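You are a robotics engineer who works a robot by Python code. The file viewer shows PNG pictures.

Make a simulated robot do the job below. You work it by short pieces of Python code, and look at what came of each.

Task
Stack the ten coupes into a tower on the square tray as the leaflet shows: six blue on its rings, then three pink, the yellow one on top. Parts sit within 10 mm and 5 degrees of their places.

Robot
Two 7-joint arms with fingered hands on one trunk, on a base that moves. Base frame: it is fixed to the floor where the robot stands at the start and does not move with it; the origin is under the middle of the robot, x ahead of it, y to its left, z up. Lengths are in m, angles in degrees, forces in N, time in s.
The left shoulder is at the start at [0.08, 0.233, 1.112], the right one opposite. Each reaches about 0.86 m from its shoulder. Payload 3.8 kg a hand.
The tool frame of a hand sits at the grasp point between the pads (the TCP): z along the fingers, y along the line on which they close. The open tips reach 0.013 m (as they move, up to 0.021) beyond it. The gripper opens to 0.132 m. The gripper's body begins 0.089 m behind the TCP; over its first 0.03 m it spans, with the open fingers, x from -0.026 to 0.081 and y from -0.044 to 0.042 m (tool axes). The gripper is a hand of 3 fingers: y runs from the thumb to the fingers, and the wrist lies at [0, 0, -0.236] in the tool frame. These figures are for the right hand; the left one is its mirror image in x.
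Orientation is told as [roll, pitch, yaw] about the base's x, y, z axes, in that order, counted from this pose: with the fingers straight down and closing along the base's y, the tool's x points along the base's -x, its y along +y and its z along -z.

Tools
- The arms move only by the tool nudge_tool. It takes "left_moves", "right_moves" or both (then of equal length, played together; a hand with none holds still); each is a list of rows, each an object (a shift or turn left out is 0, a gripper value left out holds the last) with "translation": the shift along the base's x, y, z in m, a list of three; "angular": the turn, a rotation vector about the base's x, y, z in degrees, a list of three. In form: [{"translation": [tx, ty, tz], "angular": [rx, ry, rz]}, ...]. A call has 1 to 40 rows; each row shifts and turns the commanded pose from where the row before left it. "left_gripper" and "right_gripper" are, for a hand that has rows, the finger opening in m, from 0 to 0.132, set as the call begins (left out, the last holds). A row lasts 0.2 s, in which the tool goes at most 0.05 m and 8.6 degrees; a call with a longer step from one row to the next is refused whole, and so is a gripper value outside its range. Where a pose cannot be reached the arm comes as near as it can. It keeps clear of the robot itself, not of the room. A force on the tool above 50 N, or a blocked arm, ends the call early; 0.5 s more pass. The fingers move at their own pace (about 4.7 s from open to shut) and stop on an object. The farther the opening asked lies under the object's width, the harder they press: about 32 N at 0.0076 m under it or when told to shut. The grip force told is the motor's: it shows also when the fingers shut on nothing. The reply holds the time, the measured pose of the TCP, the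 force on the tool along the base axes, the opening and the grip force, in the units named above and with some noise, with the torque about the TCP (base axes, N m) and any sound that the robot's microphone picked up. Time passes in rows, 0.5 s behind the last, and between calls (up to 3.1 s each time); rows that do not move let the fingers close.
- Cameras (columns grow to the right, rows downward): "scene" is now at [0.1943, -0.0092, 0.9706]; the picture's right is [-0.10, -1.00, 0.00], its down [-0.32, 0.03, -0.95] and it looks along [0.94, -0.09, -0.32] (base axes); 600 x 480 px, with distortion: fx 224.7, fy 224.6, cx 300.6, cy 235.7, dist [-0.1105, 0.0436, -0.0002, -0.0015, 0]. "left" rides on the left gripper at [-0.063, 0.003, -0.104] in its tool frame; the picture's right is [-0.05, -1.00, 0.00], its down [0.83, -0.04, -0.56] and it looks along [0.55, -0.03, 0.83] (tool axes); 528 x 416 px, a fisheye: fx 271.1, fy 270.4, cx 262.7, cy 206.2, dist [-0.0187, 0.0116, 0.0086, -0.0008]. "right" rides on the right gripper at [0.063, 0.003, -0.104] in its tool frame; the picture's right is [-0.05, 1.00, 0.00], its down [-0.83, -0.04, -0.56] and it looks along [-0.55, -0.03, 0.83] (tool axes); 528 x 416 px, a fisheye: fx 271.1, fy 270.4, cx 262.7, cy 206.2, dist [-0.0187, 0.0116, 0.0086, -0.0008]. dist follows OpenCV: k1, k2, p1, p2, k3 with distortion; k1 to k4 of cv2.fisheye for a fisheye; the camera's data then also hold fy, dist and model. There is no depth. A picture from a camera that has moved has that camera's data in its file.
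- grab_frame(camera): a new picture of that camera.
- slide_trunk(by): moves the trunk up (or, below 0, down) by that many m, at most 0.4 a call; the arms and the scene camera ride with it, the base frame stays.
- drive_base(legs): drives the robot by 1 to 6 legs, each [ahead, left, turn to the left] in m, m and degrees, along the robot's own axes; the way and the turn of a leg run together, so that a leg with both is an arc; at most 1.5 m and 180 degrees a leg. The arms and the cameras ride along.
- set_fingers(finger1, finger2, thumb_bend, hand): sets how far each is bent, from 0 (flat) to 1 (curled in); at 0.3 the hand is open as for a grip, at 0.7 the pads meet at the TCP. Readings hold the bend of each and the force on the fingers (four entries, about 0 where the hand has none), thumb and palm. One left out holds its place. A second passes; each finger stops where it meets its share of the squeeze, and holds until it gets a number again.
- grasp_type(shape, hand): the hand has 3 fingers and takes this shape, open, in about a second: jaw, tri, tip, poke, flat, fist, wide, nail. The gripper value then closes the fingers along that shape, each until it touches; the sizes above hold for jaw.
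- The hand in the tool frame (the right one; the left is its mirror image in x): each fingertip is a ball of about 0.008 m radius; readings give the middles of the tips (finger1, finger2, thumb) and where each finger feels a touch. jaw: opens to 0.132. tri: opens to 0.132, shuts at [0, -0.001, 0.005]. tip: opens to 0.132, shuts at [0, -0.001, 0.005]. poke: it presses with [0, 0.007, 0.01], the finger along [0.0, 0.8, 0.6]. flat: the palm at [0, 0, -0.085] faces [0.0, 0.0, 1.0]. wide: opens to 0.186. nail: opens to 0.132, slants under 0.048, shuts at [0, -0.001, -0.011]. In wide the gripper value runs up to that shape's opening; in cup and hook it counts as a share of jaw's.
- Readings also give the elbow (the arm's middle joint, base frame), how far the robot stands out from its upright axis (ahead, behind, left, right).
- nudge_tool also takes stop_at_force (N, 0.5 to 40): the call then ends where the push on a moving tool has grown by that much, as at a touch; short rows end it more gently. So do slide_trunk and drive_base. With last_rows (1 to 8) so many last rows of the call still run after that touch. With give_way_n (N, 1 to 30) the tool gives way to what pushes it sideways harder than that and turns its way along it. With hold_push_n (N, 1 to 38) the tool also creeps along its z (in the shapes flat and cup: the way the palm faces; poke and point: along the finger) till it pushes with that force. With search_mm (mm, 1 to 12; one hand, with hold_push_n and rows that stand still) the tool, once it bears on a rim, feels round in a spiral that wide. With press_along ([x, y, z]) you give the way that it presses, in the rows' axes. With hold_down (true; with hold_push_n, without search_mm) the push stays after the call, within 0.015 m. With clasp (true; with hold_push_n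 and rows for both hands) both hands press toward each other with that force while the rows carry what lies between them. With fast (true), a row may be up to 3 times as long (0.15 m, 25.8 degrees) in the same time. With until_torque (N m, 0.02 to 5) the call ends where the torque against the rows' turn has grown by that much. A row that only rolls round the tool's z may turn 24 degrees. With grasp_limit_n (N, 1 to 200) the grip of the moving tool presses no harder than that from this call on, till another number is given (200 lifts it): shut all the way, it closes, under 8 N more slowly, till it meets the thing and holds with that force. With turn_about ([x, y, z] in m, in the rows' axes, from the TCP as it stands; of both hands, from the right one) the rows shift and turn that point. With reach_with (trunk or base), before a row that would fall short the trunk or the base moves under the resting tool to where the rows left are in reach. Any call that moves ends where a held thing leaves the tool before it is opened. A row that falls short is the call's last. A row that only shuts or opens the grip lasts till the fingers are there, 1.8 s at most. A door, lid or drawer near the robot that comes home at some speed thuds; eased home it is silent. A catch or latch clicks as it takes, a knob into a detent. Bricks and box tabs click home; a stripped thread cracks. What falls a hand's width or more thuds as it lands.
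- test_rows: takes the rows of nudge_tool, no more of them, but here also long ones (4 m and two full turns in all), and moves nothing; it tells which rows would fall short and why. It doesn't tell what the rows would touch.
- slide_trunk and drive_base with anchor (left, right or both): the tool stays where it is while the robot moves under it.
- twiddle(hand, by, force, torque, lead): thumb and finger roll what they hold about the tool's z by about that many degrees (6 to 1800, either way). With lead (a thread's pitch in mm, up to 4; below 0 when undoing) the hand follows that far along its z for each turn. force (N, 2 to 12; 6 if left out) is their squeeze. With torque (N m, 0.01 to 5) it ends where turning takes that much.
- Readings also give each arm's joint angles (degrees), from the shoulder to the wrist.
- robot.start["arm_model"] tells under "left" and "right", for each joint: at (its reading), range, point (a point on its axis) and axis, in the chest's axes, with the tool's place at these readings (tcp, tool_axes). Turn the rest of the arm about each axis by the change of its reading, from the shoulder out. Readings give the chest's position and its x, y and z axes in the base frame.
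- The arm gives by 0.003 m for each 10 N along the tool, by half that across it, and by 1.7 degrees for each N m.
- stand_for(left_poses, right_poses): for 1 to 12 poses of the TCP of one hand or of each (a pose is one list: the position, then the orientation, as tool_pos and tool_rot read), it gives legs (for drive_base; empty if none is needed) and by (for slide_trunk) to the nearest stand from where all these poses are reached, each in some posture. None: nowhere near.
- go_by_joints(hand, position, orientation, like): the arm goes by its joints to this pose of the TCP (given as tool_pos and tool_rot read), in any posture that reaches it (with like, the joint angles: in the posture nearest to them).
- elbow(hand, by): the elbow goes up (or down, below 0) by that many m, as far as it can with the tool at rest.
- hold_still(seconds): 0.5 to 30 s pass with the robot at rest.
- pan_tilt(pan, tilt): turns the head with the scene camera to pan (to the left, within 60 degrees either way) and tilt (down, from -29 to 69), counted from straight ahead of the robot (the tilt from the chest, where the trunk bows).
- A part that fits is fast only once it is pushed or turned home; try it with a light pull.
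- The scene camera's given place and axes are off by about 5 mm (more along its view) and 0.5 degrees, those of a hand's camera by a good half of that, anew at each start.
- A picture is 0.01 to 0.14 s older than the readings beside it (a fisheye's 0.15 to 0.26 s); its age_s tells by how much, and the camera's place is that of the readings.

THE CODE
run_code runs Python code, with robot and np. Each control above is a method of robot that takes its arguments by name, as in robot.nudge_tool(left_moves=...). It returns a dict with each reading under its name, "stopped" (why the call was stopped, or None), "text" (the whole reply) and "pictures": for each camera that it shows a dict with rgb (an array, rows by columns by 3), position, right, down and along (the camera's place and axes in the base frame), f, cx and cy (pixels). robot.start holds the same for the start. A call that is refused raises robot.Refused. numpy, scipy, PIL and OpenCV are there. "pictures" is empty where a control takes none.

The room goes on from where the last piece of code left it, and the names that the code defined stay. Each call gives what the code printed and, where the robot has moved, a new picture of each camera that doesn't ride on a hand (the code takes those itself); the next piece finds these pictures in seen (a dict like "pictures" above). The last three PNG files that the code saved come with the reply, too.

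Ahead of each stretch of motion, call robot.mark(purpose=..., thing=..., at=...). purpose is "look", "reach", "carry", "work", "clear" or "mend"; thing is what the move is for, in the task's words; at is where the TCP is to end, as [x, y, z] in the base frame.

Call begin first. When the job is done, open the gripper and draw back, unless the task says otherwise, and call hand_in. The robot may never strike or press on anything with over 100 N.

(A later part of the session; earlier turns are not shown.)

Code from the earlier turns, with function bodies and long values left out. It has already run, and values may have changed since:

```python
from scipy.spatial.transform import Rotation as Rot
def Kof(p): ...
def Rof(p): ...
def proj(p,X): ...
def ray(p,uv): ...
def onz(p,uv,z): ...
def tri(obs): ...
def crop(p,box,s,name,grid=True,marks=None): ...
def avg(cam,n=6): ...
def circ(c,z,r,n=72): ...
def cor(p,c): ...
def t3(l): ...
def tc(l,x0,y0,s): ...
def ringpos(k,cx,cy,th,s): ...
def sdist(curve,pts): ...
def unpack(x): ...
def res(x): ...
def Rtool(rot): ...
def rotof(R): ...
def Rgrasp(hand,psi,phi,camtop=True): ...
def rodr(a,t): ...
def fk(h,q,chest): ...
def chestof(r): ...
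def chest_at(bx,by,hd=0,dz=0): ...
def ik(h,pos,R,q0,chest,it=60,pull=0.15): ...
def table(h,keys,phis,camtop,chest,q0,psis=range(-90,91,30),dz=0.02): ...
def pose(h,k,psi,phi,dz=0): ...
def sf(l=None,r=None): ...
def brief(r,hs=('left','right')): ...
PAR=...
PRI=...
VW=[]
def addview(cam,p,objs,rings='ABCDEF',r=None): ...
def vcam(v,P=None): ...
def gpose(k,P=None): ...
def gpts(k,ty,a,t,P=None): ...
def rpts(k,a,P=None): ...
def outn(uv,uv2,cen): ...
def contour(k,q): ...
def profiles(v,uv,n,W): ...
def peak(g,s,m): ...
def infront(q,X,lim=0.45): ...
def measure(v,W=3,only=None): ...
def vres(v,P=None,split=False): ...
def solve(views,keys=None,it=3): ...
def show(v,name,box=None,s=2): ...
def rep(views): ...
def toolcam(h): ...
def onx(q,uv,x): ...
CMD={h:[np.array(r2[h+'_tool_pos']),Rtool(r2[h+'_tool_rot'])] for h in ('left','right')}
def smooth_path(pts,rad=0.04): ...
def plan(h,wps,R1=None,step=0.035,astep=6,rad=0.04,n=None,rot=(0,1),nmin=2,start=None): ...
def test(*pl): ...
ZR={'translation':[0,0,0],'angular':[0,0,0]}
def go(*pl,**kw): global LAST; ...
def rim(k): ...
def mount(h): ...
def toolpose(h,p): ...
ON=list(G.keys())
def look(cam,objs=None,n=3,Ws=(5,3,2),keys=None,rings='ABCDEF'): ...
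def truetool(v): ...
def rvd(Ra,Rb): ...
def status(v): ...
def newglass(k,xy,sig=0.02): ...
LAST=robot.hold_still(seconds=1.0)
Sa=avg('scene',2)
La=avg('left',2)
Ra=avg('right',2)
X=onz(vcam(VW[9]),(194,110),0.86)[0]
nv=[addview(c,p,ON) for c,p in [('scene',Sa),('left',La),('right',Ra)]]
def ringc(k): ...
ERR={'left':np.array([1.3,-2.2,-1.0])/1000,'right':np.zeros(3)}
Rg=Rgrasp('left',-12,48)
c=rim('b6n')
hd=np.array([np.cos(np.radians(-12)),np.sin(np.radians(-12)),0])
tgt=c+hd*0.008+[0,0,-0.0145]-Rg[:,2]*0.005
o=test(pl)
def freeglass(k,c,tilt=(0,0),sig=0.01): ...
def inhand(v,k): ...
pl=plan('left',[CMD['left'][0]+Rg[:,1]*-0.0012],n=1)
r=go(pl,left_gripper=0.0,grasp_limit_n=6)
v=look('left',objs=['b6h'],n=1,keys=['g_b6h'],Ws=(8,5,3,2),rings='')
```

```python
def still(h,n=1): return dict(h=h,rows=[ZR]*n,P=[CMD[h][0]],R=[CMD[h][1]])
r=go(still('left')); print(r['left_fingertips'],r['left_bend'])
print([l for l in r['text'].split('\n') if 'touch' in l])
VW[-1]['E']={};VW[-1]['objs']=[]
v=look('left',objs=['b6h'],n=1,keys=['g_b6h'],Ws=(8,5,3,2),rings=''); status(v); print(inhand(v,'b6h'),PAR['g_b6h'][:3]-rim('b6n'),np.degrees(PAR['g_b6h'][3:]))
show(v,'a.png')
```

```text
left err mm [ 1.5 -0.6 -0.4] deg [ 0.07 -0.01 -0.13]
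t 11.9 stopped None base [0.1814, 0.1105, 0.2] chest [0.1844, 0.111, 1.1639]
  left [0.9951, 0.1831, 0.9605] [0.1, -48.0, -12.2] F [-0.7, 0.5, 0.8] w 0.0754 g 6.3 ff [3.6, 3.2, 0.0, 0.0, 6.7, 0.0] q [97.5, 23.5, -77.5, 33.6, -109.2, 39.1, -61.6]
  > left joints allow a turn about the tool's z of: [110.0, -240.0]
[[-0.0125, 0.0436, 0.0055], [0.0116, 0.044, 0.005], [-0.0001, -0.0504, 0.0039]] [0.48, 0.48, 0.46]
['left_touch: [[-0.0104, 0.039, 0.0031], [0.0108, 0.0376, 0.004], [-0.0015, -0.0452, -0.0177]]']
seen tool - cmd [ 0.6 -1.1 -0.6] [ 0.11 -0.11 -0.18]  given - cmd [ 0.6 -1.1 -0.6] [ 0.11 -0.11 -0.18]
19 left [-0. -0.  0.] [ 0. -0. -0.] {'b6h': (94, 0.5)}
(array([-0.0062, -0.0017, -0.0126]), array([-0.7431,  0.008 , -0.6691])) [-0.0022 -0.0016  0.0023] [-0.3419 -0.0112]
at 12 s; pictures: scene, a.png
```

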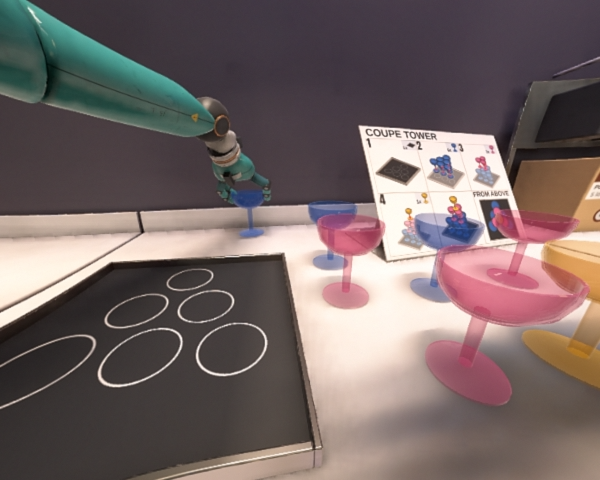

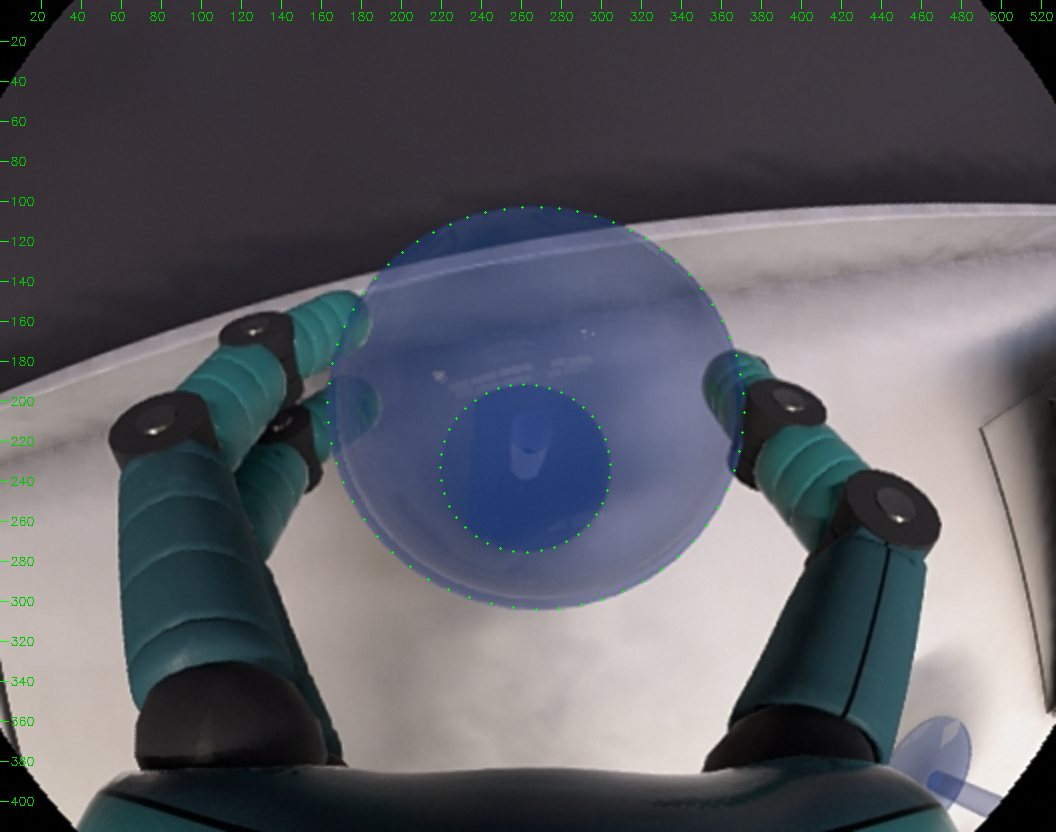

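```python
VW[-1]['E']={};VW[-1]['objs']=[]
ON.remove('b6n')
def place_xy(k,extra=0.0015):
    cx,cy,th,s=PAR['tray'][:4]; return ringpos(k,cx,cy,th,s+extra)
def upright(R,ax):
    a=R@ax; w=np.cross(a,[0,0,1.]); return Rot.from_rotvec(w/np.linalg.norm(w)*np.arcsin(np.linalg.norm(w))).as_matrix()@R
off,ax=inhand(v,'b6h')
Rp=upright(Rgrasp('left',-27,48),ax); H=PAR['shape'][2]
goal=np.r_[place_xy('F'),PAR['tray'][4]+H]; tcp=goal-Rp@off
robot.mark(purpose='carry',thing='blue coupe',at=[float(x) for x in tcp])
p0=CMD['left'][0]
pl=plan('left',[p0+[-0.008,0,0.06],tcp+[0,0,0.056],tcp+[0,0,0.016]],Rp,rad=0.035,step=0.03,rot=(.15,.85))
o=test(pl)
if 'every row' in o['text']: r=go(pl); print(r['left_fingertips'])
print(tri([(vcam(VW[0]),np.array((299,104))),(vcam(VW[6]),np.array((358.5,125))),(vcam(VW[8]),np.array((238,406)))]))
print(tri([(vcam(VW[0]),np.array((418.5,113.5))),(vcam(VW[6]),np.array((494,135)))]))
print(tri([(vcam(VW[0]),np.array((314,202))),(vcam(VW[6]),np.array((386,260.5))),(vcam(VW[8]),np.array((226,255.5)))]))
print(onz(vcam(VW[0]),(440,197),.861))
```

```text
every row is in reach
left fingertips at the last pose, as now bent (base frame): [[0.771, 0.286, 0.986], [0.757, 0.293, 0.968], [0.721, 0.206, 0.977]]
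left err mm [-0.1 -2.7  0.2] deg [ 0.   -0.01  0.12]
t 14.9 stopped None base [0.1814, 0.1104, 0.2] chest [0.1865, 0.1106, 1.1615]
  left [0.7399, 0.2505, 0.9797] [0.7, -48.0, -27.4] F [-0.2, 0.3, -0.5] w 0.076 g 6.2 ff [4.1, 3.5, 0.0, 0.0, 7.4, 0.0] q [89.1, 73.3, -78.6, 121.4, -132.6, 47.0, -28.5]
  > left joints allow a turn about the tool's z of: [200.0, -270.0]
[[-0.0125, 0.0436, 0.0055], [0.0116, 0.044, 0.005], [-0.0001, -0.0504, 0.0039]]
(array([ 0.9159, -0.0779,  1.1248]), [array([0.5, 0. ]), array([-0.1, -0.2]), array([ 0.6, -0.1])])
(array([ 0.9663, -0.482 ,  1.1225]), [array([-0.1,  0.2]), array([ 0.1, -0.2])])
(array([ 0.7713, -0.101 ,  0.8627]), [array([0.2, 0. ]), array([-0.5, -0.4]), array([-0.1, -0.4])])
[[ 0.8451 -0.5182  0.861 ]]
at 15 s; pictures: scene
```

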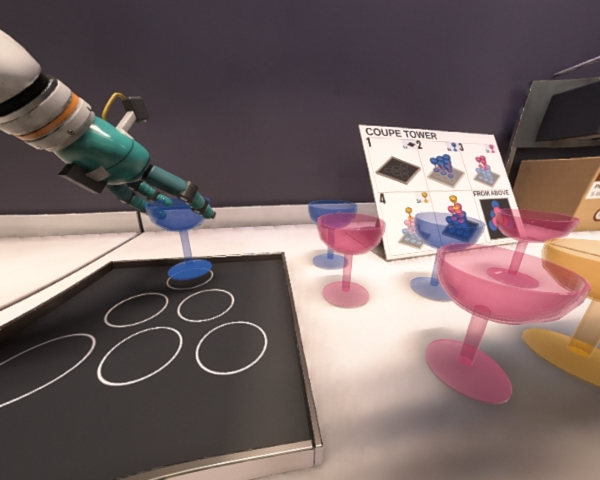

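```python
def held_look(h,k,off,ax,other=True,Ws=(6,4,3,2)):
    p=avg(h,2); t,R=toolpose(h,p); a=R@ax
    freeglass(k,t+R@off,(-a[1],a[0]))
    vh=addview(h,p,ON+[k],r=LAST); vs=addview('scene',avg('scene',2),ON+[k],r=LAST); vv=[vh,vs]
    for W in Ws:
        for v in vv: measure(v,W)
        solve(vv,['g_'+k]+[f"v{v['i']}" for v in vv],it=2)
    status(vh); rep([vs]); o,Rk=gpose(k)
    print('rim',rim(k),'foot',o,'tilt',np.degrees(PAR['g_'+k][3:]),'in hand',inhand(vh,k))
    return vh,vs
vh,vs=held_look('left','b6h1',off,ax); print('goal',goal)
show(vh,'a.png');show(vs,'b.png')
```

```text
seen tool - cmd [ 0.5 -1.3  4. ] [-0.1  -0.08  0.14]  given - cmd [-0.5 -2.  -0.3] [-0.04 -0.06  0.1 ]
20 left [-1.  -1.6 -4. ] [ 0.04  0.04 -0.05] {'p2': (70, 0.7), 'b5': (102, 0.5), 'b4': (15, 0.8), 'b6h1': (83, 0.6), 'B': (13, 0.4), 'D': (40, 0.2), 'E': (38, 0.2), 'F': (10, 0.2), 'p1': (6, 0.5)}
21 scene [-0.4 -0.   0.3] [-0.    0.02  0.02] {'p1': (82, 0.7), 'y': (48, 0.8), 'p2': (108, 0.7), 'b5': (80, 0.5), 'b4': (67, 0.4), 'p3': (79, 0.7), 'b6h1': (45, 3.1), 'A': (40, 0.3), 'B': (40, 0.4), 'C': (26, 0.3), 'D': (40, 0.2), 'E': (40, 0.2), 'F': (26, 0.2)}
rim [0.7353 0.253  0.9965] foot [0.7357 0.2521 0.8852] tilt [-0.4496 -0.2105] in hand (array([-0.0062, -0.0013, -0.0124]), array([-0.7399,  0.0124, -0.6726]))
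goal [0.7345 0.2539 0.9766]
at 15 s; pictures: a.png, b.png
```

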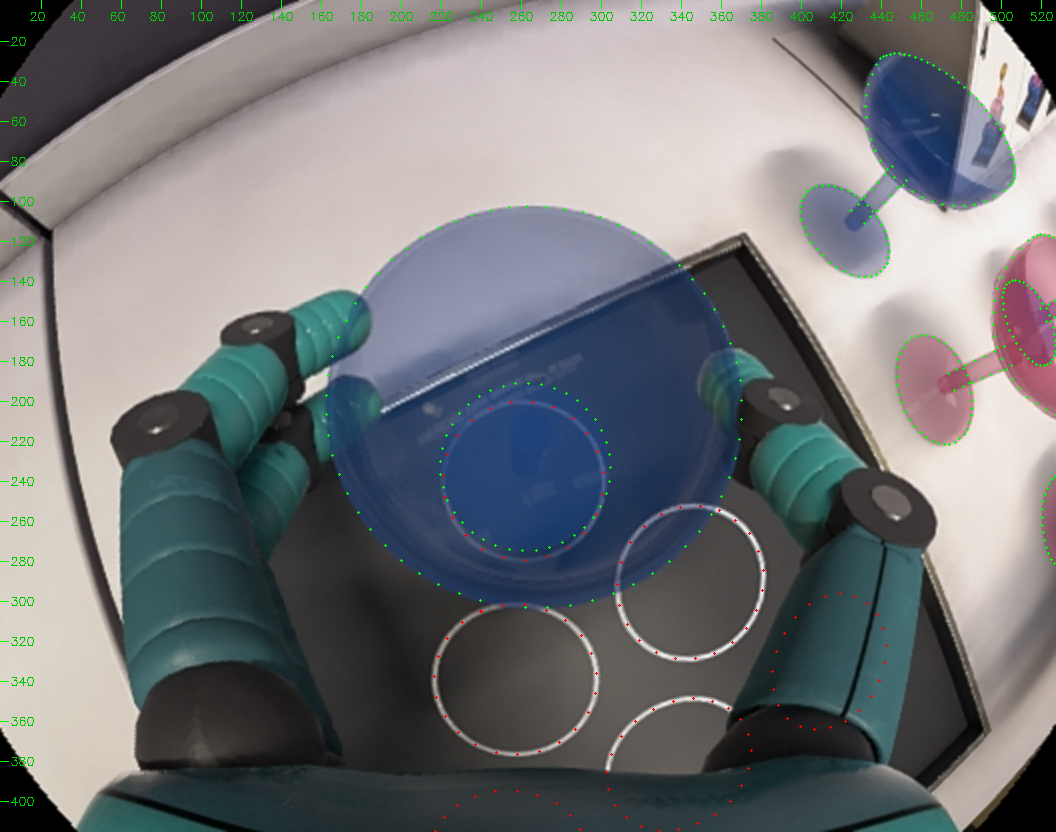

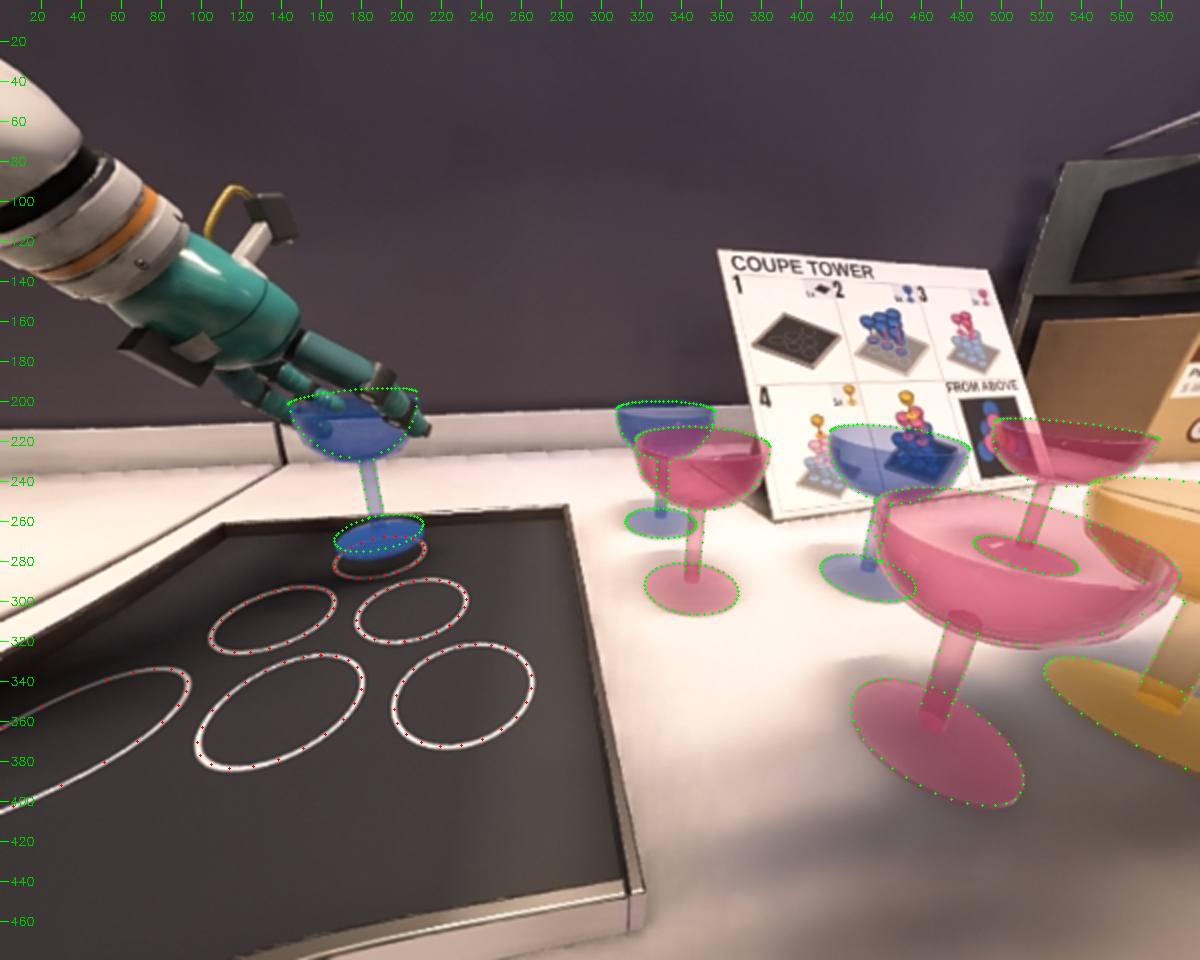

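```python
PRI[f"v{vh['i']}"]=(np.zeros(6),np.r_[[.005]*3,[np.radians(.3)]*3])
solve([vh],['g_b6h1',f"v{vh['i']}"]); status(vh); off,ax=inhand(vh,'b6h1'); print(off,ax,gpose('b6h1')[0])
t,R=toolpose('left',vh['p']); print('by tool: rim',t+R@off,'foot',t+R@(off-ax*H))
a=R@ax; freeglass('b6h2',t+R@off,(-a[1],a[0])); vs['objs']=ON+['b6h2']; vs['E'].pop('b6h1')
for W in (3,2,2): measure(vs,W); sd=solve([vs],['g_b6h2',f"v{vs['i']}"])
rep([vs]); print('by scene: rim',rim('b6h2'),'foot',gpose('b6h2')[0],np.degrees(PAR['g_b6h2'][3:]),sd['g_b6h2'])
show(vs,'a.png',box=(120,180,240,300),s=8)
```

```text
seen tool - cmd [ 0.6 -1.6  4.5] [-0.   -0.1   0.12]  given - cmd [-0.5 -2.  -0.3] [-0.04 -0.06  0.1 ]
20 left [-0.6 -1.9 -4.5] [ 0.02 -0.05 -0.01] {'p2': (70, 0.7), 'b5': (102, 0.5), 'b4': (15, 0.7), 'b6h1': (83, 0.5), 'B': (13, 0.4), 'D': (40, 0.2), 'E': (38, 0.1), 'F': (10, 0.3), 'p1': (6, 0.7)}
[-0.0062 -0.0013 -0.0125] [-0.7395  0.0108 -0.6731] [0.7359 0.2521 0.8857]
by tool: rim [0.7343 0.2523 0.9922] foot [0.7348 0.2516 0.8809]
21 scene [-0.5 -0.1  0.3] [-0.01  0.02  0.01] {'p1': (81, 0.8), 'y': (48, 0.8), 'p2': (109, 0.7), 'b5': (82, 0.5), 'b4': (67, 0.5), 'p3': (77, 0.7), 'A': (40, 0.3), 'B': (40, 0.4), 'C': (26, 0.3), 'D': (40, 0.2), 'E': (40, 0.2), 'F': (26, 0.2), 'b6h2': (69, 0.3)}
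by scene: rim [0.7338 0.2516 0.991 ] foot [0.7349 0.252  0.8798] [ 0.2564 -0.5637] [0.001  0.0005 0.0005 0.0043 0.005 ]
at 15 s; pictures: a.png
```

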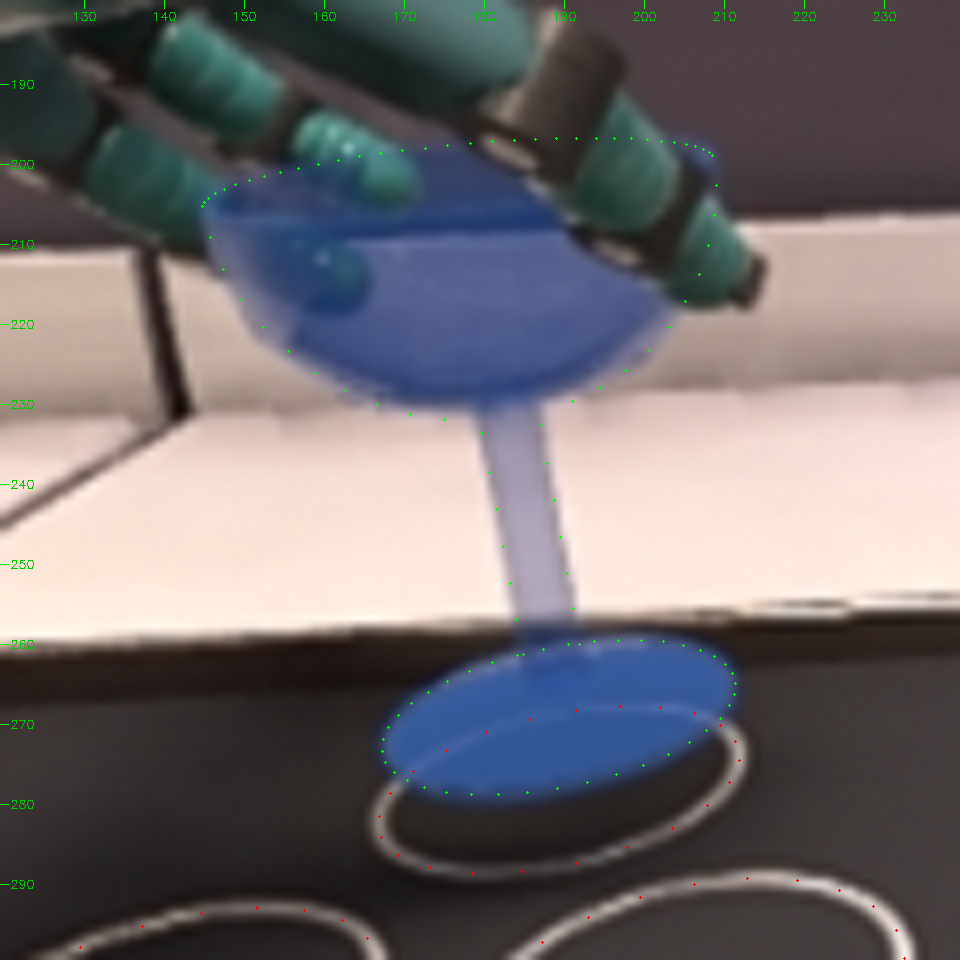

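```python
def rows_plan(h,steps,R1=None):
    p0,Ra=CMD[h]; steps=np.array(steps,float); rv=np.zeros(3) if R1 is None else Rot.from_matrix(R1@Ra.T).as_rotvec()
    rows=[{'translation':[float(x) for x in s],'angular':[float(x) for x in (np.degrees(rv) if i==0 else np.zeros(3))]} for i,s in enumerate(steps)]
    return dict(h=h,rows=rows,P=[p0+steps.sum(0)],R=[Ra if R1 is None else R1])
def now(h):
    return toolpose(h,robot.grab_frame(camera=h)['pictures'][h])
t0_,_=now('left')
r=go(rows_plan('left',[[-0.0003,0.0012,-0.005],[-0.0002,0.0008,-0.005],[0,0,-0.003],[0,0,-0.0015],[0,0,-0.001],[0,0,-0.001]]),stop_at_force=2.0)
t1_,_=now('left'); print(t1_-t0_,t1_-CMD['left'][0])
p=avg('scene',2); crop(p,(120,180,240,300),8,'a.png')
```

```text
left err mm [ 0.7 -1.1  3.8] deg [ 0.06 -0.04  0.09]
t 16.5 stopped stopped in row 5 (left hand): the force on the tool changed by as much as was asked; the commanded pose now lies on the row's line, as far along as the tool got base [0.1814, 0.1104, 0.2] chest [0.1863, 0.1105, 1.1615]
  left [0.7402, 0.2541, 0.9668] [0.8, -48.0, -27.5] F [0.8, 0.0, 0.7] w 0.0759 g 5.8 ff [4.0, 3.6, 0.0, 0.0, 7.4, 0.1] q [87.1, 72.7, -78.7, 120.9, -134.8, 46.3, -28.0]
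  > left joints allow a turn about the tool's z of: [190.0, -270.0]
  > stopped in row 5 (left hand): the force on the tool changed by as much as was asked; the commanded pose now lies on the row's line, as far along as the tool got
[ 0.0009  0.0031 -0.0146] [ 0.0009 -0.0009  0.0016]
at 17 s; pictures: scene, a.png
```

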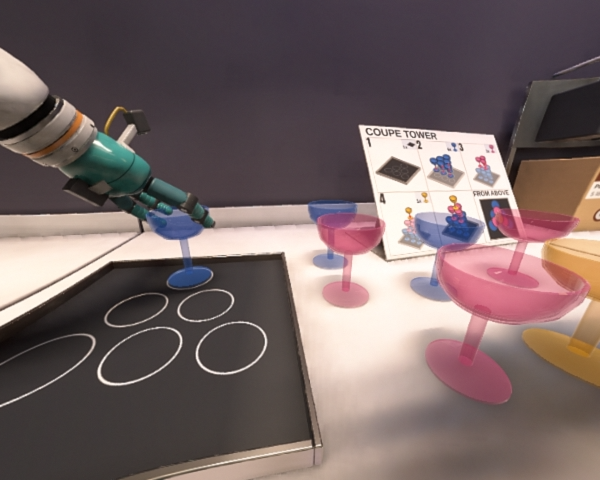

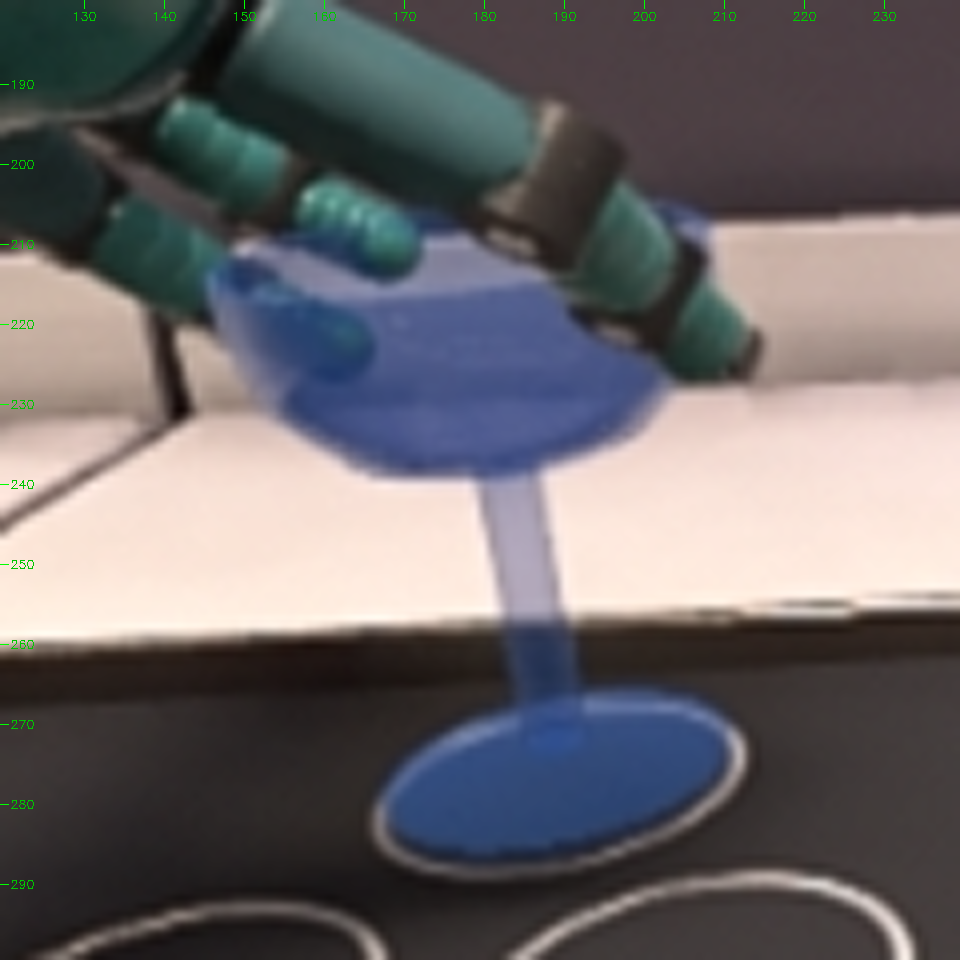

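```python
CMD['left'][0]=t1_.copy()
robot.mark(purpose='clear',thing='blue coupe',at=[float(x) for x in CMD['left'][0]-CMD['left'][1][:,2]*0.05])
r=go(still('left'),left_gripper=0.11); print(r['left_fingertips'])
newglass('bF@',place_xy('F')); ON.append('bF@')
v=look('left',n=1,keys=['g_bF@']); status(v); print(PAR['g_bF@']-ringc('F'),PAR['g_bF@']-place_xy('F'))
WANT=np.array([0,-0.0018,-0.008])
c=rim('b5'); p0,Ra=CMD['left']
for phi in (10,13,16):
    Rg=Rgrasp('left',-28,phi); tgt=c-Rg@WANT
    pl=plan('left',[p0+[-0.025,0.012,0.075],tgt-Rg[:,2]*0.085,tgt],Rg,rad=0.04,rot=(.1,.75),step=0.03); test(pl)
    print(phi,ik('left',tgt,Rg,LAST['left_joint angles'],chestof(LAST)))
show(v,'a.png')
```

```text
left err mm [-1.3 -0.   0.5] deg [0.11 0.05 0.29]
t 18.1 stopped None base [0.1814, 0.1105, 0.2] chest [0.1864, 0.1106, 1.1615]
  left [0.7391, 0.2543, 0.9651] [0.8, -47.9, -27.3] F [-0.2, 0.1, 0.5] w 0.1096 g 0.0 ff [0.0, 0.1, 0.0, 0.1, 0.0, 0.0] q [87.0, 72.8, -78.6, 121.1, -135.0, 46.3, -27.9]
  > left joints allow a turn about the tool's z of: [190.0, -270.0]
[[-0.0118, 0.0626, 0.0058], [0.0123, 0.0635, 0.0044], [-0.0007, -0.0642, 0.0038]]
seen tool - cmd [-0.3 -0.  -1.1] [-0.18  0.06  0.17]  given - cmd [-0.9  0.1  0.8] [-0.01 -0.06  0.15]
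22 left [-0.6 -0.2  2. ] [-0.03  0.19 -0.07] {'p2': (56, 0.8), 'b5': (94, 0.5), 'bF@': (81, 0.7), 'B': (11, 0.5), 'D': (40, 0.3), 'E': (36, 0.5), 'F': (15, 0.5)}
[0.0033 0.0014] [0.0016 0.0013]
every row is in reach
left fingertips at the last pose, as now bent (base frame): [[0.829, 0.058, 0.961], [0.808, 0.069, 0.958], [0.758, -0.048, 0.961]]
10 (array([112.1783,   7.7924, -83.265 ,  33.9377, -81.6001,  78.5832, -68.987 ]), np.float64(6.833428152639026e-16), np.float64(30.792437213163105))
every row is in reach
left fingertips at the last pose, as now bent (base frame): [[0.829, 0.058, 0.962], [0.808, 0.069, 0.958], [0.759, -0.048, 0.961]]
13 (array([111.3995,  11.9764, -83.0421,  43.0264, -84.3724,  75.2302, -63.7722]), np.float64(4.615917746054351e-16), np.float64(34.976424581630894))
every row is in reach
left fingertips at the last pose, as now bent (base frame): [[0.829, 0.057, 0.963], [0.809, 0.068, 0.957], [0.759, -0.049, 0.961]]
16 (array([110.6338,  15.1311, -82.7681,  50.0245, -87.4444,  72.3002, -59.4367]), np.float64(2.7086960607571166e-16), np.float64(38.1310935501345))
at 18 s; pictures: scene, a.png
```

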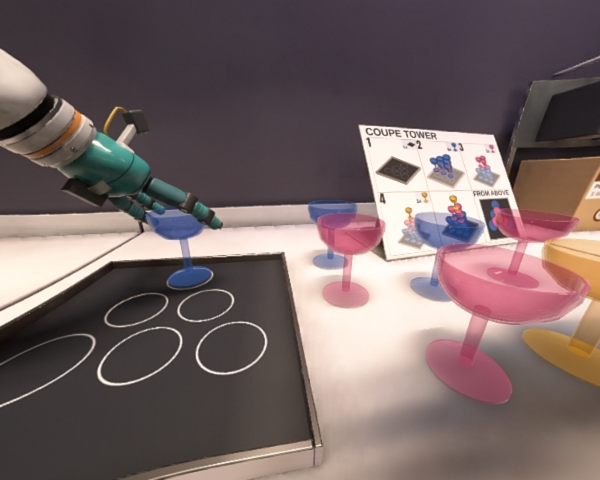

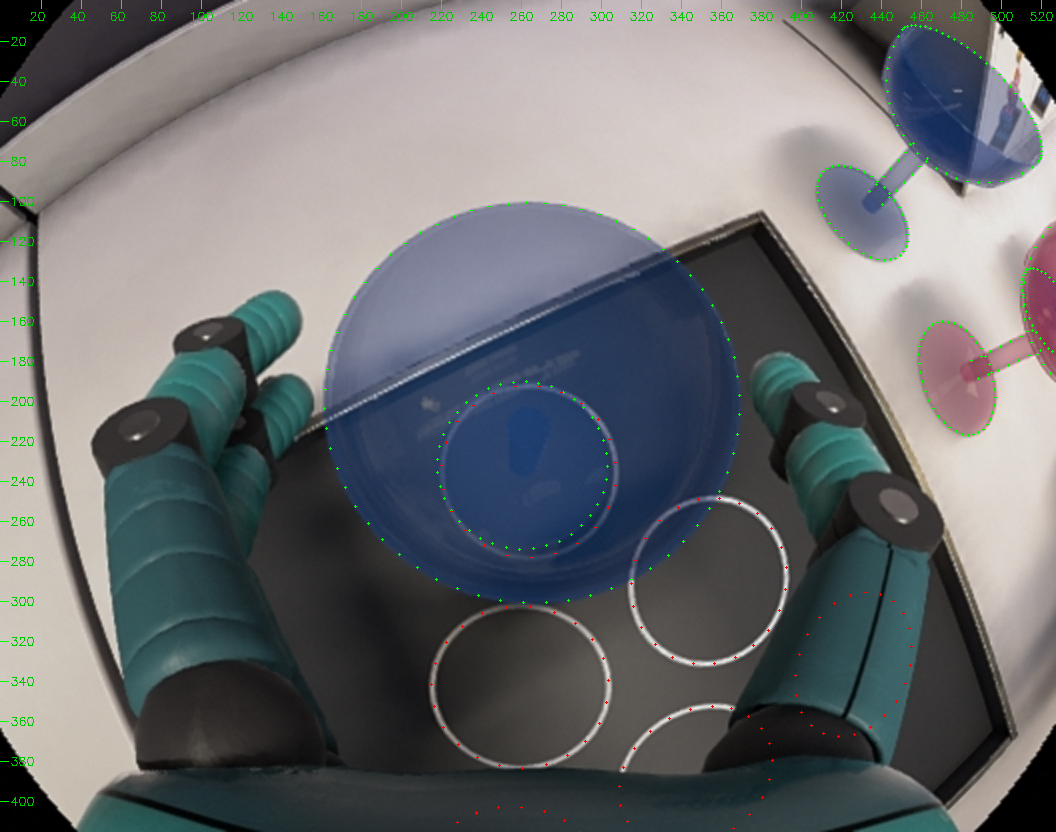

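```python
Rg=Rgrasp('left',-28,12); tgt=c-Rg@WANT
robot.mark(purpose='reach',thing='blue coupe',at=[float(x) for x in tgt])
pl=plan('left',[p0+[-0.025,0.012,0.085],tgt-Rg[:,2]*0.085,tgt-Rg[:,2]*0.04],Rg,rad=0.04,rot=(.15,.85),step=0.035); pl['rows']+=[ZR]
r=go(pl)
v=look('left',n=2); vs=look('scene',n=2); status(v); rep([vs])
def bundle():
    vv=[v for v in VW if v['E']]; sd=solve(vv,it=2); print('shape',PAR['shape'],'tray',PAR['tray'],'zt',PAR['zt'],'\ncams',PAR['cam_left'],PAR['cam_right'],PAR['cam_scene'])
bundle(); status(v); print(rim('b5'),PAR['g_bF@']-ringc('F'))
show(v,'a.png')
```

```text
left err mm [0.7 0.5 2.5] deg [-0.27 -0.08 -0.04]
t 21.2 stopped None base [0.1814, 0.1104, 0.2] chest [0.1867, 0.1105, 1.1612]
  left [0.7809, 0.0131, 1.0049] [-0.2, -12.2, -28.0] F [0.5, -0.9, -0.7] w 0.1097 g 0.0 ff [0.0, 0.1, 0.0, 0.0, 0.0, 0.0] q [113.9, 13.7, -78.7, 44.1, -84.9, 80.7, -63.8]
  > left joints allow a turn about the tool's z of: [100.0, -240.0]
seen tool - cmd [ 0.7 -0.4  1.7] [-0.34  0.19 -0.09]  given - cmd [ 0.2 -0.1  2.3] [-0.32 -0.04 -0.16]
23 left [-0.3 -1.1  0.3] [-0.2   0.13 -0.02] {'p1': (26, 1.2), 'y': (63, 0.9), 'p2': (69, 0.9), 'b5': (102, 0.5), 'b4': (72, 0.6), 'p3': (46, 0.5), 'b1': (16, 0.9), 'bF@': (24, 0.7), 'A': (40, 0.2), 'B': (40, 0.3), 'D': (40, 0.3), 'E': (6, 0.2), 'F': (7, 0.3)}
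24 scene [-0.7 -0.2  0.3] [-0.05  0.04 -0.  ] {'p1': (88, 0.8), 'y': (47, 1.1), 'p2': (106, 0.7), 'b5': (81, 0.8), 'b4': (70, 0.4), 'p3': (80, 0.7), 'bF@': (90, 0.8), 'A': (40, 0.4), 'B': (40, 0.3), 'C': (26, 0.3), 'D': (40, 0.2), 'E': (40, 0.2), 'F': (38, 0.5)}
shape [0.0341 0.0437 0.1112 0.0455 0.0054] tray [0.6287 0.2485 0.0493 0.0896 0.8655 0.0352] zt [0.8598] 
cams [-0.0004  0.0016 -0.0003 -0.0051 -0.0028  0.0022] [ 0.0049  0.      0.0042  0.0046  0.0001 -0.0016] [ 0.0005  0.0018  0.0115 -0.0046 -0.0001  0.0041]
seen tool - cmd [ 0.1 -0.2  2.2] [-0.34  0.08 -0.11]  given - cmd [ 0.2 -0.1  2.3] [-0.32 -0.04 -0.16]
23 left [ 0.  -0.2  0.1] [-0.1   0.09 -0.02] {'p1': (26, 0.9), 'y': (63, 0.8), 'p2': (69, 0.8), 'b5': (102, 0.5), 'b4': (72, 0.6), 'p3': (46, 0.4), 'b1': (16, 0.9), 'bF@': (24, 0.7), 'A': (40, 0.2), 'B': (40, 0.3), 'D': (40, 0.2), 'E': (6, 0.1), 'F': (7, 0.1)}
[0.7843 0.008  0.9711] [0.0034 0.0012]
at 21 s; pictures: scene, a.png
```

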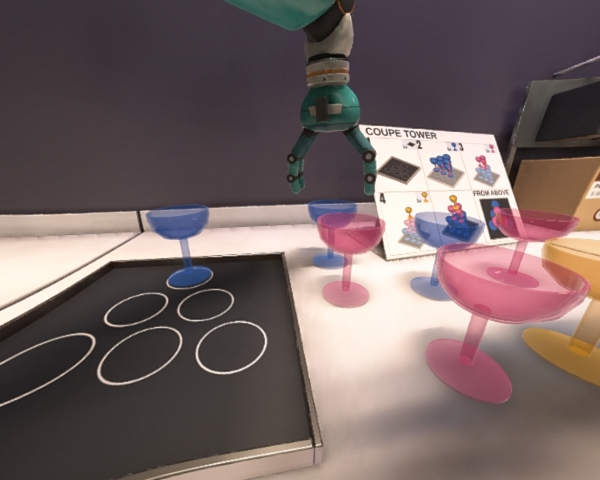

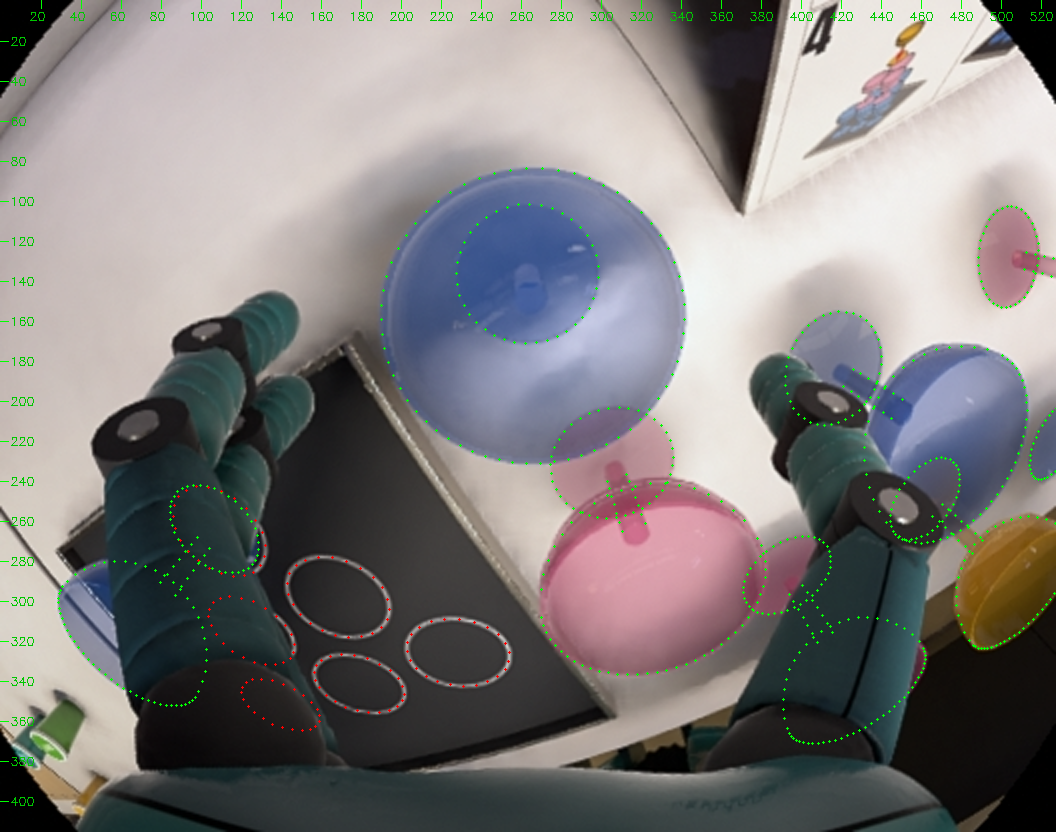

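```python
def drop(v): v['E']={}; v['objs']=[]; v['rings']=[]
def in_tool(h,k,off,ax,Ws=(8,5,3,2),img=None):
    p=avg(h,2); t,R=toolpose(h,p); a=R@ax; kk=k[0]+'_tmp'; freeglass(kk,t+R@off,(-a[1],a[0]))
    v=addview(h,p,[kk],rings='')
    for W in Ws: measure(v,W); solve([v],['g_'+kk],it=2)
    o,a=inhand(v,kk); x=vres(v); print('in tool',np.round(o*1000,1),'tilt',np.round(np.degrees((R@a)[:2]),2),'n',len(x),'res',round(float(np.median(abs(x))),2))
    if img: show(v,img)
    drop(v); return o,a,(len(x)>45 and np.median(abs(x))<1.2)
def descend_grasp(h,k):
    t,R=now(h); o,a,ok=in_tool(h,k,R.T@(rim(k)-t),R[2])
    if not ok or np.linalg.norm(t+R@o-rim(k))>0.004: print('not as expected',t+R@o-rim(k)); return None
    d=0.5*(t+R@o+rim(k))-R@WANT-t
    pl=plan(h,[CMD[h][0]+d],step=0.02,nmin=4); pl['rows']+=[ZR]; r=go(pl)
    if r['stopped']: return None
    o,a,ok=in_tool(h,k,WANT,a)
    e=o-WANT
    if not ok or np.abs(e).max()>0.005: print('off',e); return None
    if abs(e[1])>0.0012 or abs(e[0])>0.002: pl=rows_plan(h,[R@e]+[[0,0,0]]*6)
    else: pl=still(h)
    r=go(pl,**{h+'_gripper':0.0},grasp_limit_n=6); print(r[h+'_fingertips'],r.get(h+'_touch'))
    return in_tool(h,k,WANT,a,img='a.png')
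res_=descend_grasp('left','b5')
```

```text
in tool [ 1.6 -1.8 34. ] tilt [-0.01 -0.  ] n 103 res 0.5
left err mm [0.1 1.  2.9] deg [ 0.31 -0.05 -0.04]
t 22.7 stopped None base [0.1814, 0.1104, 0.2] chest [0.1867, 0.1105, 1.1612]
  left [0.7866, 0.0099, 0.9639] [0.3, -11.9, -28.1] F [0.8, 0.0, 0.4] w 0.1097 g 0.1 ff [0.0, 0.0, 0.0, 0.0, 0.0, 0.0] q [110.8, 10.3, -80.3, 40.0, -86.4, 77.5, -65.4]
  > left joints allow a turn about the tool's z of: [100.0, -240.0]
in tool [-0.1 -1.8 -9.9] tilt [ 0.02 -0.19] n 103 res 0.48
left err mm [0.2 1.2 2.8] deg [ 0.31 -0.05 -0.04]
t 25.0 stopped None base [0.1814, 0.1105, 0.2] chest [0.1867, 0.1106, 1.1611]
  left [0.7867, 0.0101, 0.9638] [0.3, -11.9, -28.1] F [-0.1, 0.2, -0.1] w 0.0766 g 6.0 ff [3.0, 3.1, 0.0, 0.0, 6.1, 0.1] q [110.8, 10.3, -80.3, 40.0, -86.4, 77.5, -65.4]
  > left joints allow a turn about the tool's z of: [100.0, -240.0]
[[-0.0128, 0.045, 0.005], [0.0122, 0.0445, 0.0049], [-0.0004, -0.0501, 0.0038]] [[-0.0105, 0.0384, 0.0039], [0.0099, 0.0394, 0.0045], [0.0003, -0.0439, -0.0071]]
in tool [ -0.1  -0.8 -10.2] tilt [0.23 0.28] n 90 res 0.57
at 25 s; pictures: scene, a.png
```

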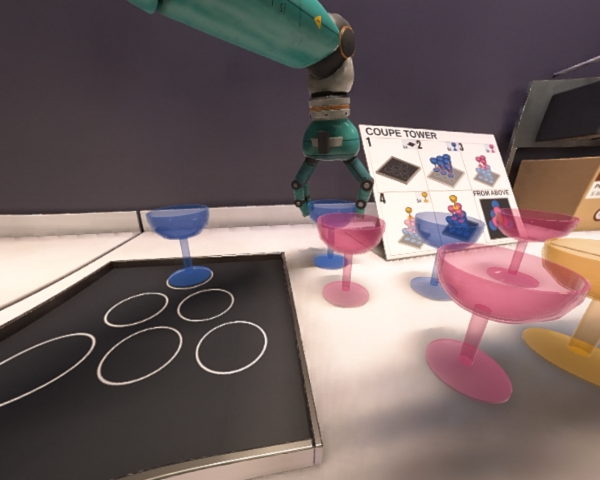

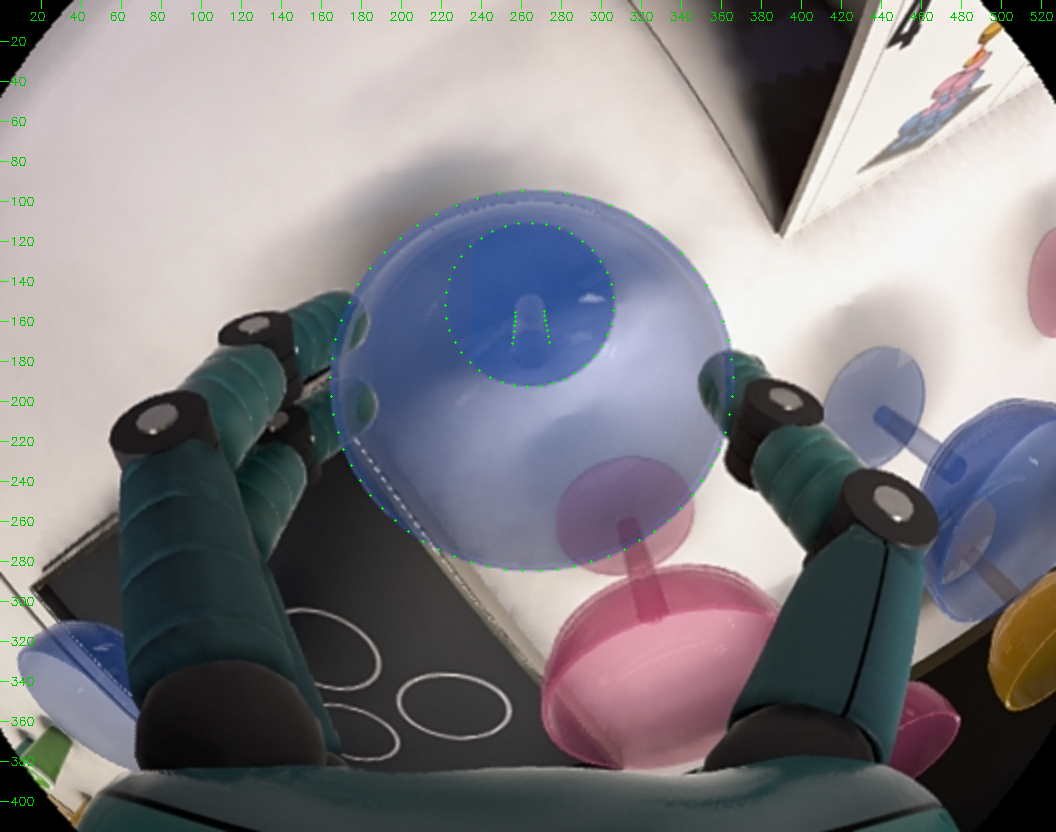

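```python
WANT=np.array([0,-0.001,-0.008])
def gdist(X,k):
    o,R=gpose(k); rf,rb,H,D,rs=PAR['shape']; Y=X-o; r=np.hypot(Y[:,0],Y[:,1]); z=Y[:,2]
    d1=np.where(z>H,np.hypot(np.maximum(r-rb,0),z-H),np.hypot(r,z-H)-rb)
    d2=np.hypot(np.maximum(r-rs,0),np.maximum(np.maximum(z-H+D,-z),0)); d3=np.hypot(np.maximum(r-rf,0),np.maximum(np.maximum(z-0.004,-z),0))
    return np.minimum(d1,np.minimum(d2,d3))
GP=np.concatenate([circ((0,0),0,0.0342,24),circ((0,0),0,0.02,12)]+[circ((0,0),z,0.0055,6) for z in np.linspace(0,.066,8)]+[circ((0,0),0.1112-0.045*np.sin(t),0.0437*np.cos(t),36) for t in np.linspace(0,1.3,7)])-[0,0,0.1112]
def handpts(h,w):
    S=[]; a=w/2+0.008
    def seg(p,q,r):
        for t in np.linspace(0,1,5): S.append(np.r_[np.array(p)*(1-t)+np.array(q)*t,r])
    for x in (-.012,.012):
        seg((x,a,.005),(x,a*.55+.030,-.018),.0085); seg((x,a*.55+.030,-.018),(x,.058,-.05),.010); seg((x,.058,-.05),(x,.03,-.09),.012)
    seg((0,-a-.003,.004),(0,-a*.65-.024,-.018),.0095); seg((0,-a*.65-.024,-.018),(0,-.056,-.05),.011); seg((0,-.056,-.05),(0,-.03,-.09),.013)
    seg((0,0,-.13),(0,0,-.25),.048); s=1 if h=='right' else -1
    S.append(np.r_[s*.066,0,-.108,.024]); S.append(np.r_[-s*.04,0,-.12,.028]); return np.array(S)
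LEAF=np.array([[0.7713,-0.101,0.8627],[0.8451,-0.5182,0.861],[0.9159,-0.0779,1.1248]])
LP=np.array([LEAF[0]+a*(LEAF[1]-LEAF[0])+b*(LEAF[2]-LEAF[0]) for a in np.linspace(0,1,30) for b in np.linspace(0,1,22)])
from scipy.spatial import cKDTree
th=PAR['tray'][2]; Rz2=np.array([[np.cos(th),-np.sin(th)],[np.sin(th),np.cos(th)]]); e=np.linspace(-.16,.16,50)
LIP=np.concatenate([np.c_[e,e*0+.16],np.c_[e,e*0-.16],np.c_[e*0+.16,e],np.c_[e*0-.16,e]])@Rz2.T+PAR['tray'][:2]
KD={'leaflet':cKDTree(LP),'lip':cKDTree(np.c_[LIP,np.full(len(LIP),0.883)])}
def clearance(pl,w,held=None,skip=()):
    hp=handpts(pl['h'],w); out=[]
    for j in range(len(pl['P'])-1):
        best=(9,'')
        for f in (.25,.5,.75,1):
            t=pl['P'][j]*(1-f)+pl['P'][j+1]*f; R=pl['R'][j+(f>.5)]; X=hp[:,:3]@R.T+t; rr=hp[:,3]
            if held is not None: X=np.r_[X,GP+t+R@held]; rr=np.r_[rr,np.zeros(len(GP))]
            for k in ON:
                if k not in skip: best=min(best,((gdist(X,k)-rr).min(),k))
            for k,T_ in KD.items(): best=min(best,((T_.query(X)[0]-rr).min(),k))
            best=min(best,((np.linalg.norm(X-[0.32,0.11,1.07],axis=1)-0.11-rr).min(),'head'))
        out.append(f'{best[1]}:{best[0]*1000:.0f}')
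    print(' '.join(out)); return [float(s.split(':')[1]) for s in out]
off,ax,ok=res_; ON.remove('b5')
Rp=upright(Rgrasp('left',-27,12),ax); goal=np.r_[place_xy('E')+[0.0005,0.0005],PAR['tray'][4]+H]; tcp=goal-Rp@off
away=np.array([-np.cos(np.radians(-27)),-np.sin(np.radians(-27)),0]); err=now('left')[0]-CMD['left'][0]; p0=CMD['left'][0]
pl=plan('left',[p0+[0,0.004,0.06],np.array([0.745,0.10,p0[2]+0.06]),np.array([0.625,0.18,p0[2]+0.06]),tcp+away*0.035+[0,-0.01,0.05],tcp+away*0.006+[0,0,0.015]-err],Rp,rad=0.05,step=0.03); pl['rows']+=[ZR]
cl=clearance(pl,0.078,off); o=test(pl)
if 'every row' in o['text'] and min(cl[:-3])>18 and min(cl)>7:
    robot.mark(purpose='carry',thing='blue coupe',at=[float(x) for x in tcp]); r=go(pl)
    vh,vs=held_look('left','b5h',off,ax); print('goal',goal); show(vh,'a.png')
```

```text
p2:25 p2:27 p2:32 lip:37 lip:37 lip:37 lip:37 lip:37 bF@:42 bF@:43 bF@:43 bF@:44 bF@:42 bF@:34 bF@:21 bF@:13
every row is in reach
left fingertips at the last pose, as now bent (base frame): [[0.682, 0.334, 0.982], [0.661, 0.344, 0.977], [0.628, 0.254, 0.98]]
left err mm [-1.3 -1.2  2.3] deg [-0.06  0.02  0.1 ]
t 28.8 stopped None base [0.1814, 0.1105, 0.2] chest [0.1862, 0.1106, 1.1618]
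  left [0.6488, 0.2985, 0.9845] [0.5, -12.1, -27.0] F [0.5, -0.8, -0.7] w 0.0766 g 6.2 ff [3.3, 3.3, 0.0, 0.1, 6.3, 0.0] q [100.6, 73.2, -78.8, 116.0, -87.6, 74.7, -51.5]
  > left joints allow a turn about the tool's z of: [120.0, -220.0]
seen tool - cmd [-0.6  0.4  0.1] [-0.06  0.28 -0.06]  given - cmd [-0.2  1.7  0.7] [ 0.14  0.09 -0.1 ]
28 left [ 0.8 -0.6  0.4] [-0.1   0.25  0.06] {'p2': (43, 0.7), 'bF@': (50, 0.6), 'b5h': (84, 0.8), 'A': (40, 0.2), 'B': (31, 0.3), 'C': (40, 0.2), 'D': (40, 0.2), 'E': (14, 0.3), 'F': (34, 0.2)}
29 scene [-0.4 -0.1  0.1] [-0.01  0.02 -0.01] {'p1': (87, 0.9), 'y': (50, 0.9), 'p2': (109, 0.6), 'b4': (69, 0.4), 'p3': (83, 0.7), 'bF@': (82, 0.6), 'b5h': (83, 1.0), 'A': (40, 0.3), 'B': (40, 0.3), 'C': (26, 0.2), 'D': (40, 0.2), 'E': (25, 0.2), 'F': (38, 0.2)}
rim [0.6472 0.3    0.9923] foot [0.6468 0.2997 0.8811] tilt [-0.1579  0.212 ] in hand (array([-0.0002, -0.0011, -0.0102]), array([-0.2077,  0.0106, -0.9781]))
goal [0.6533 0.2958 0.9768]
at 29 s; pictures: scene, a.png
```

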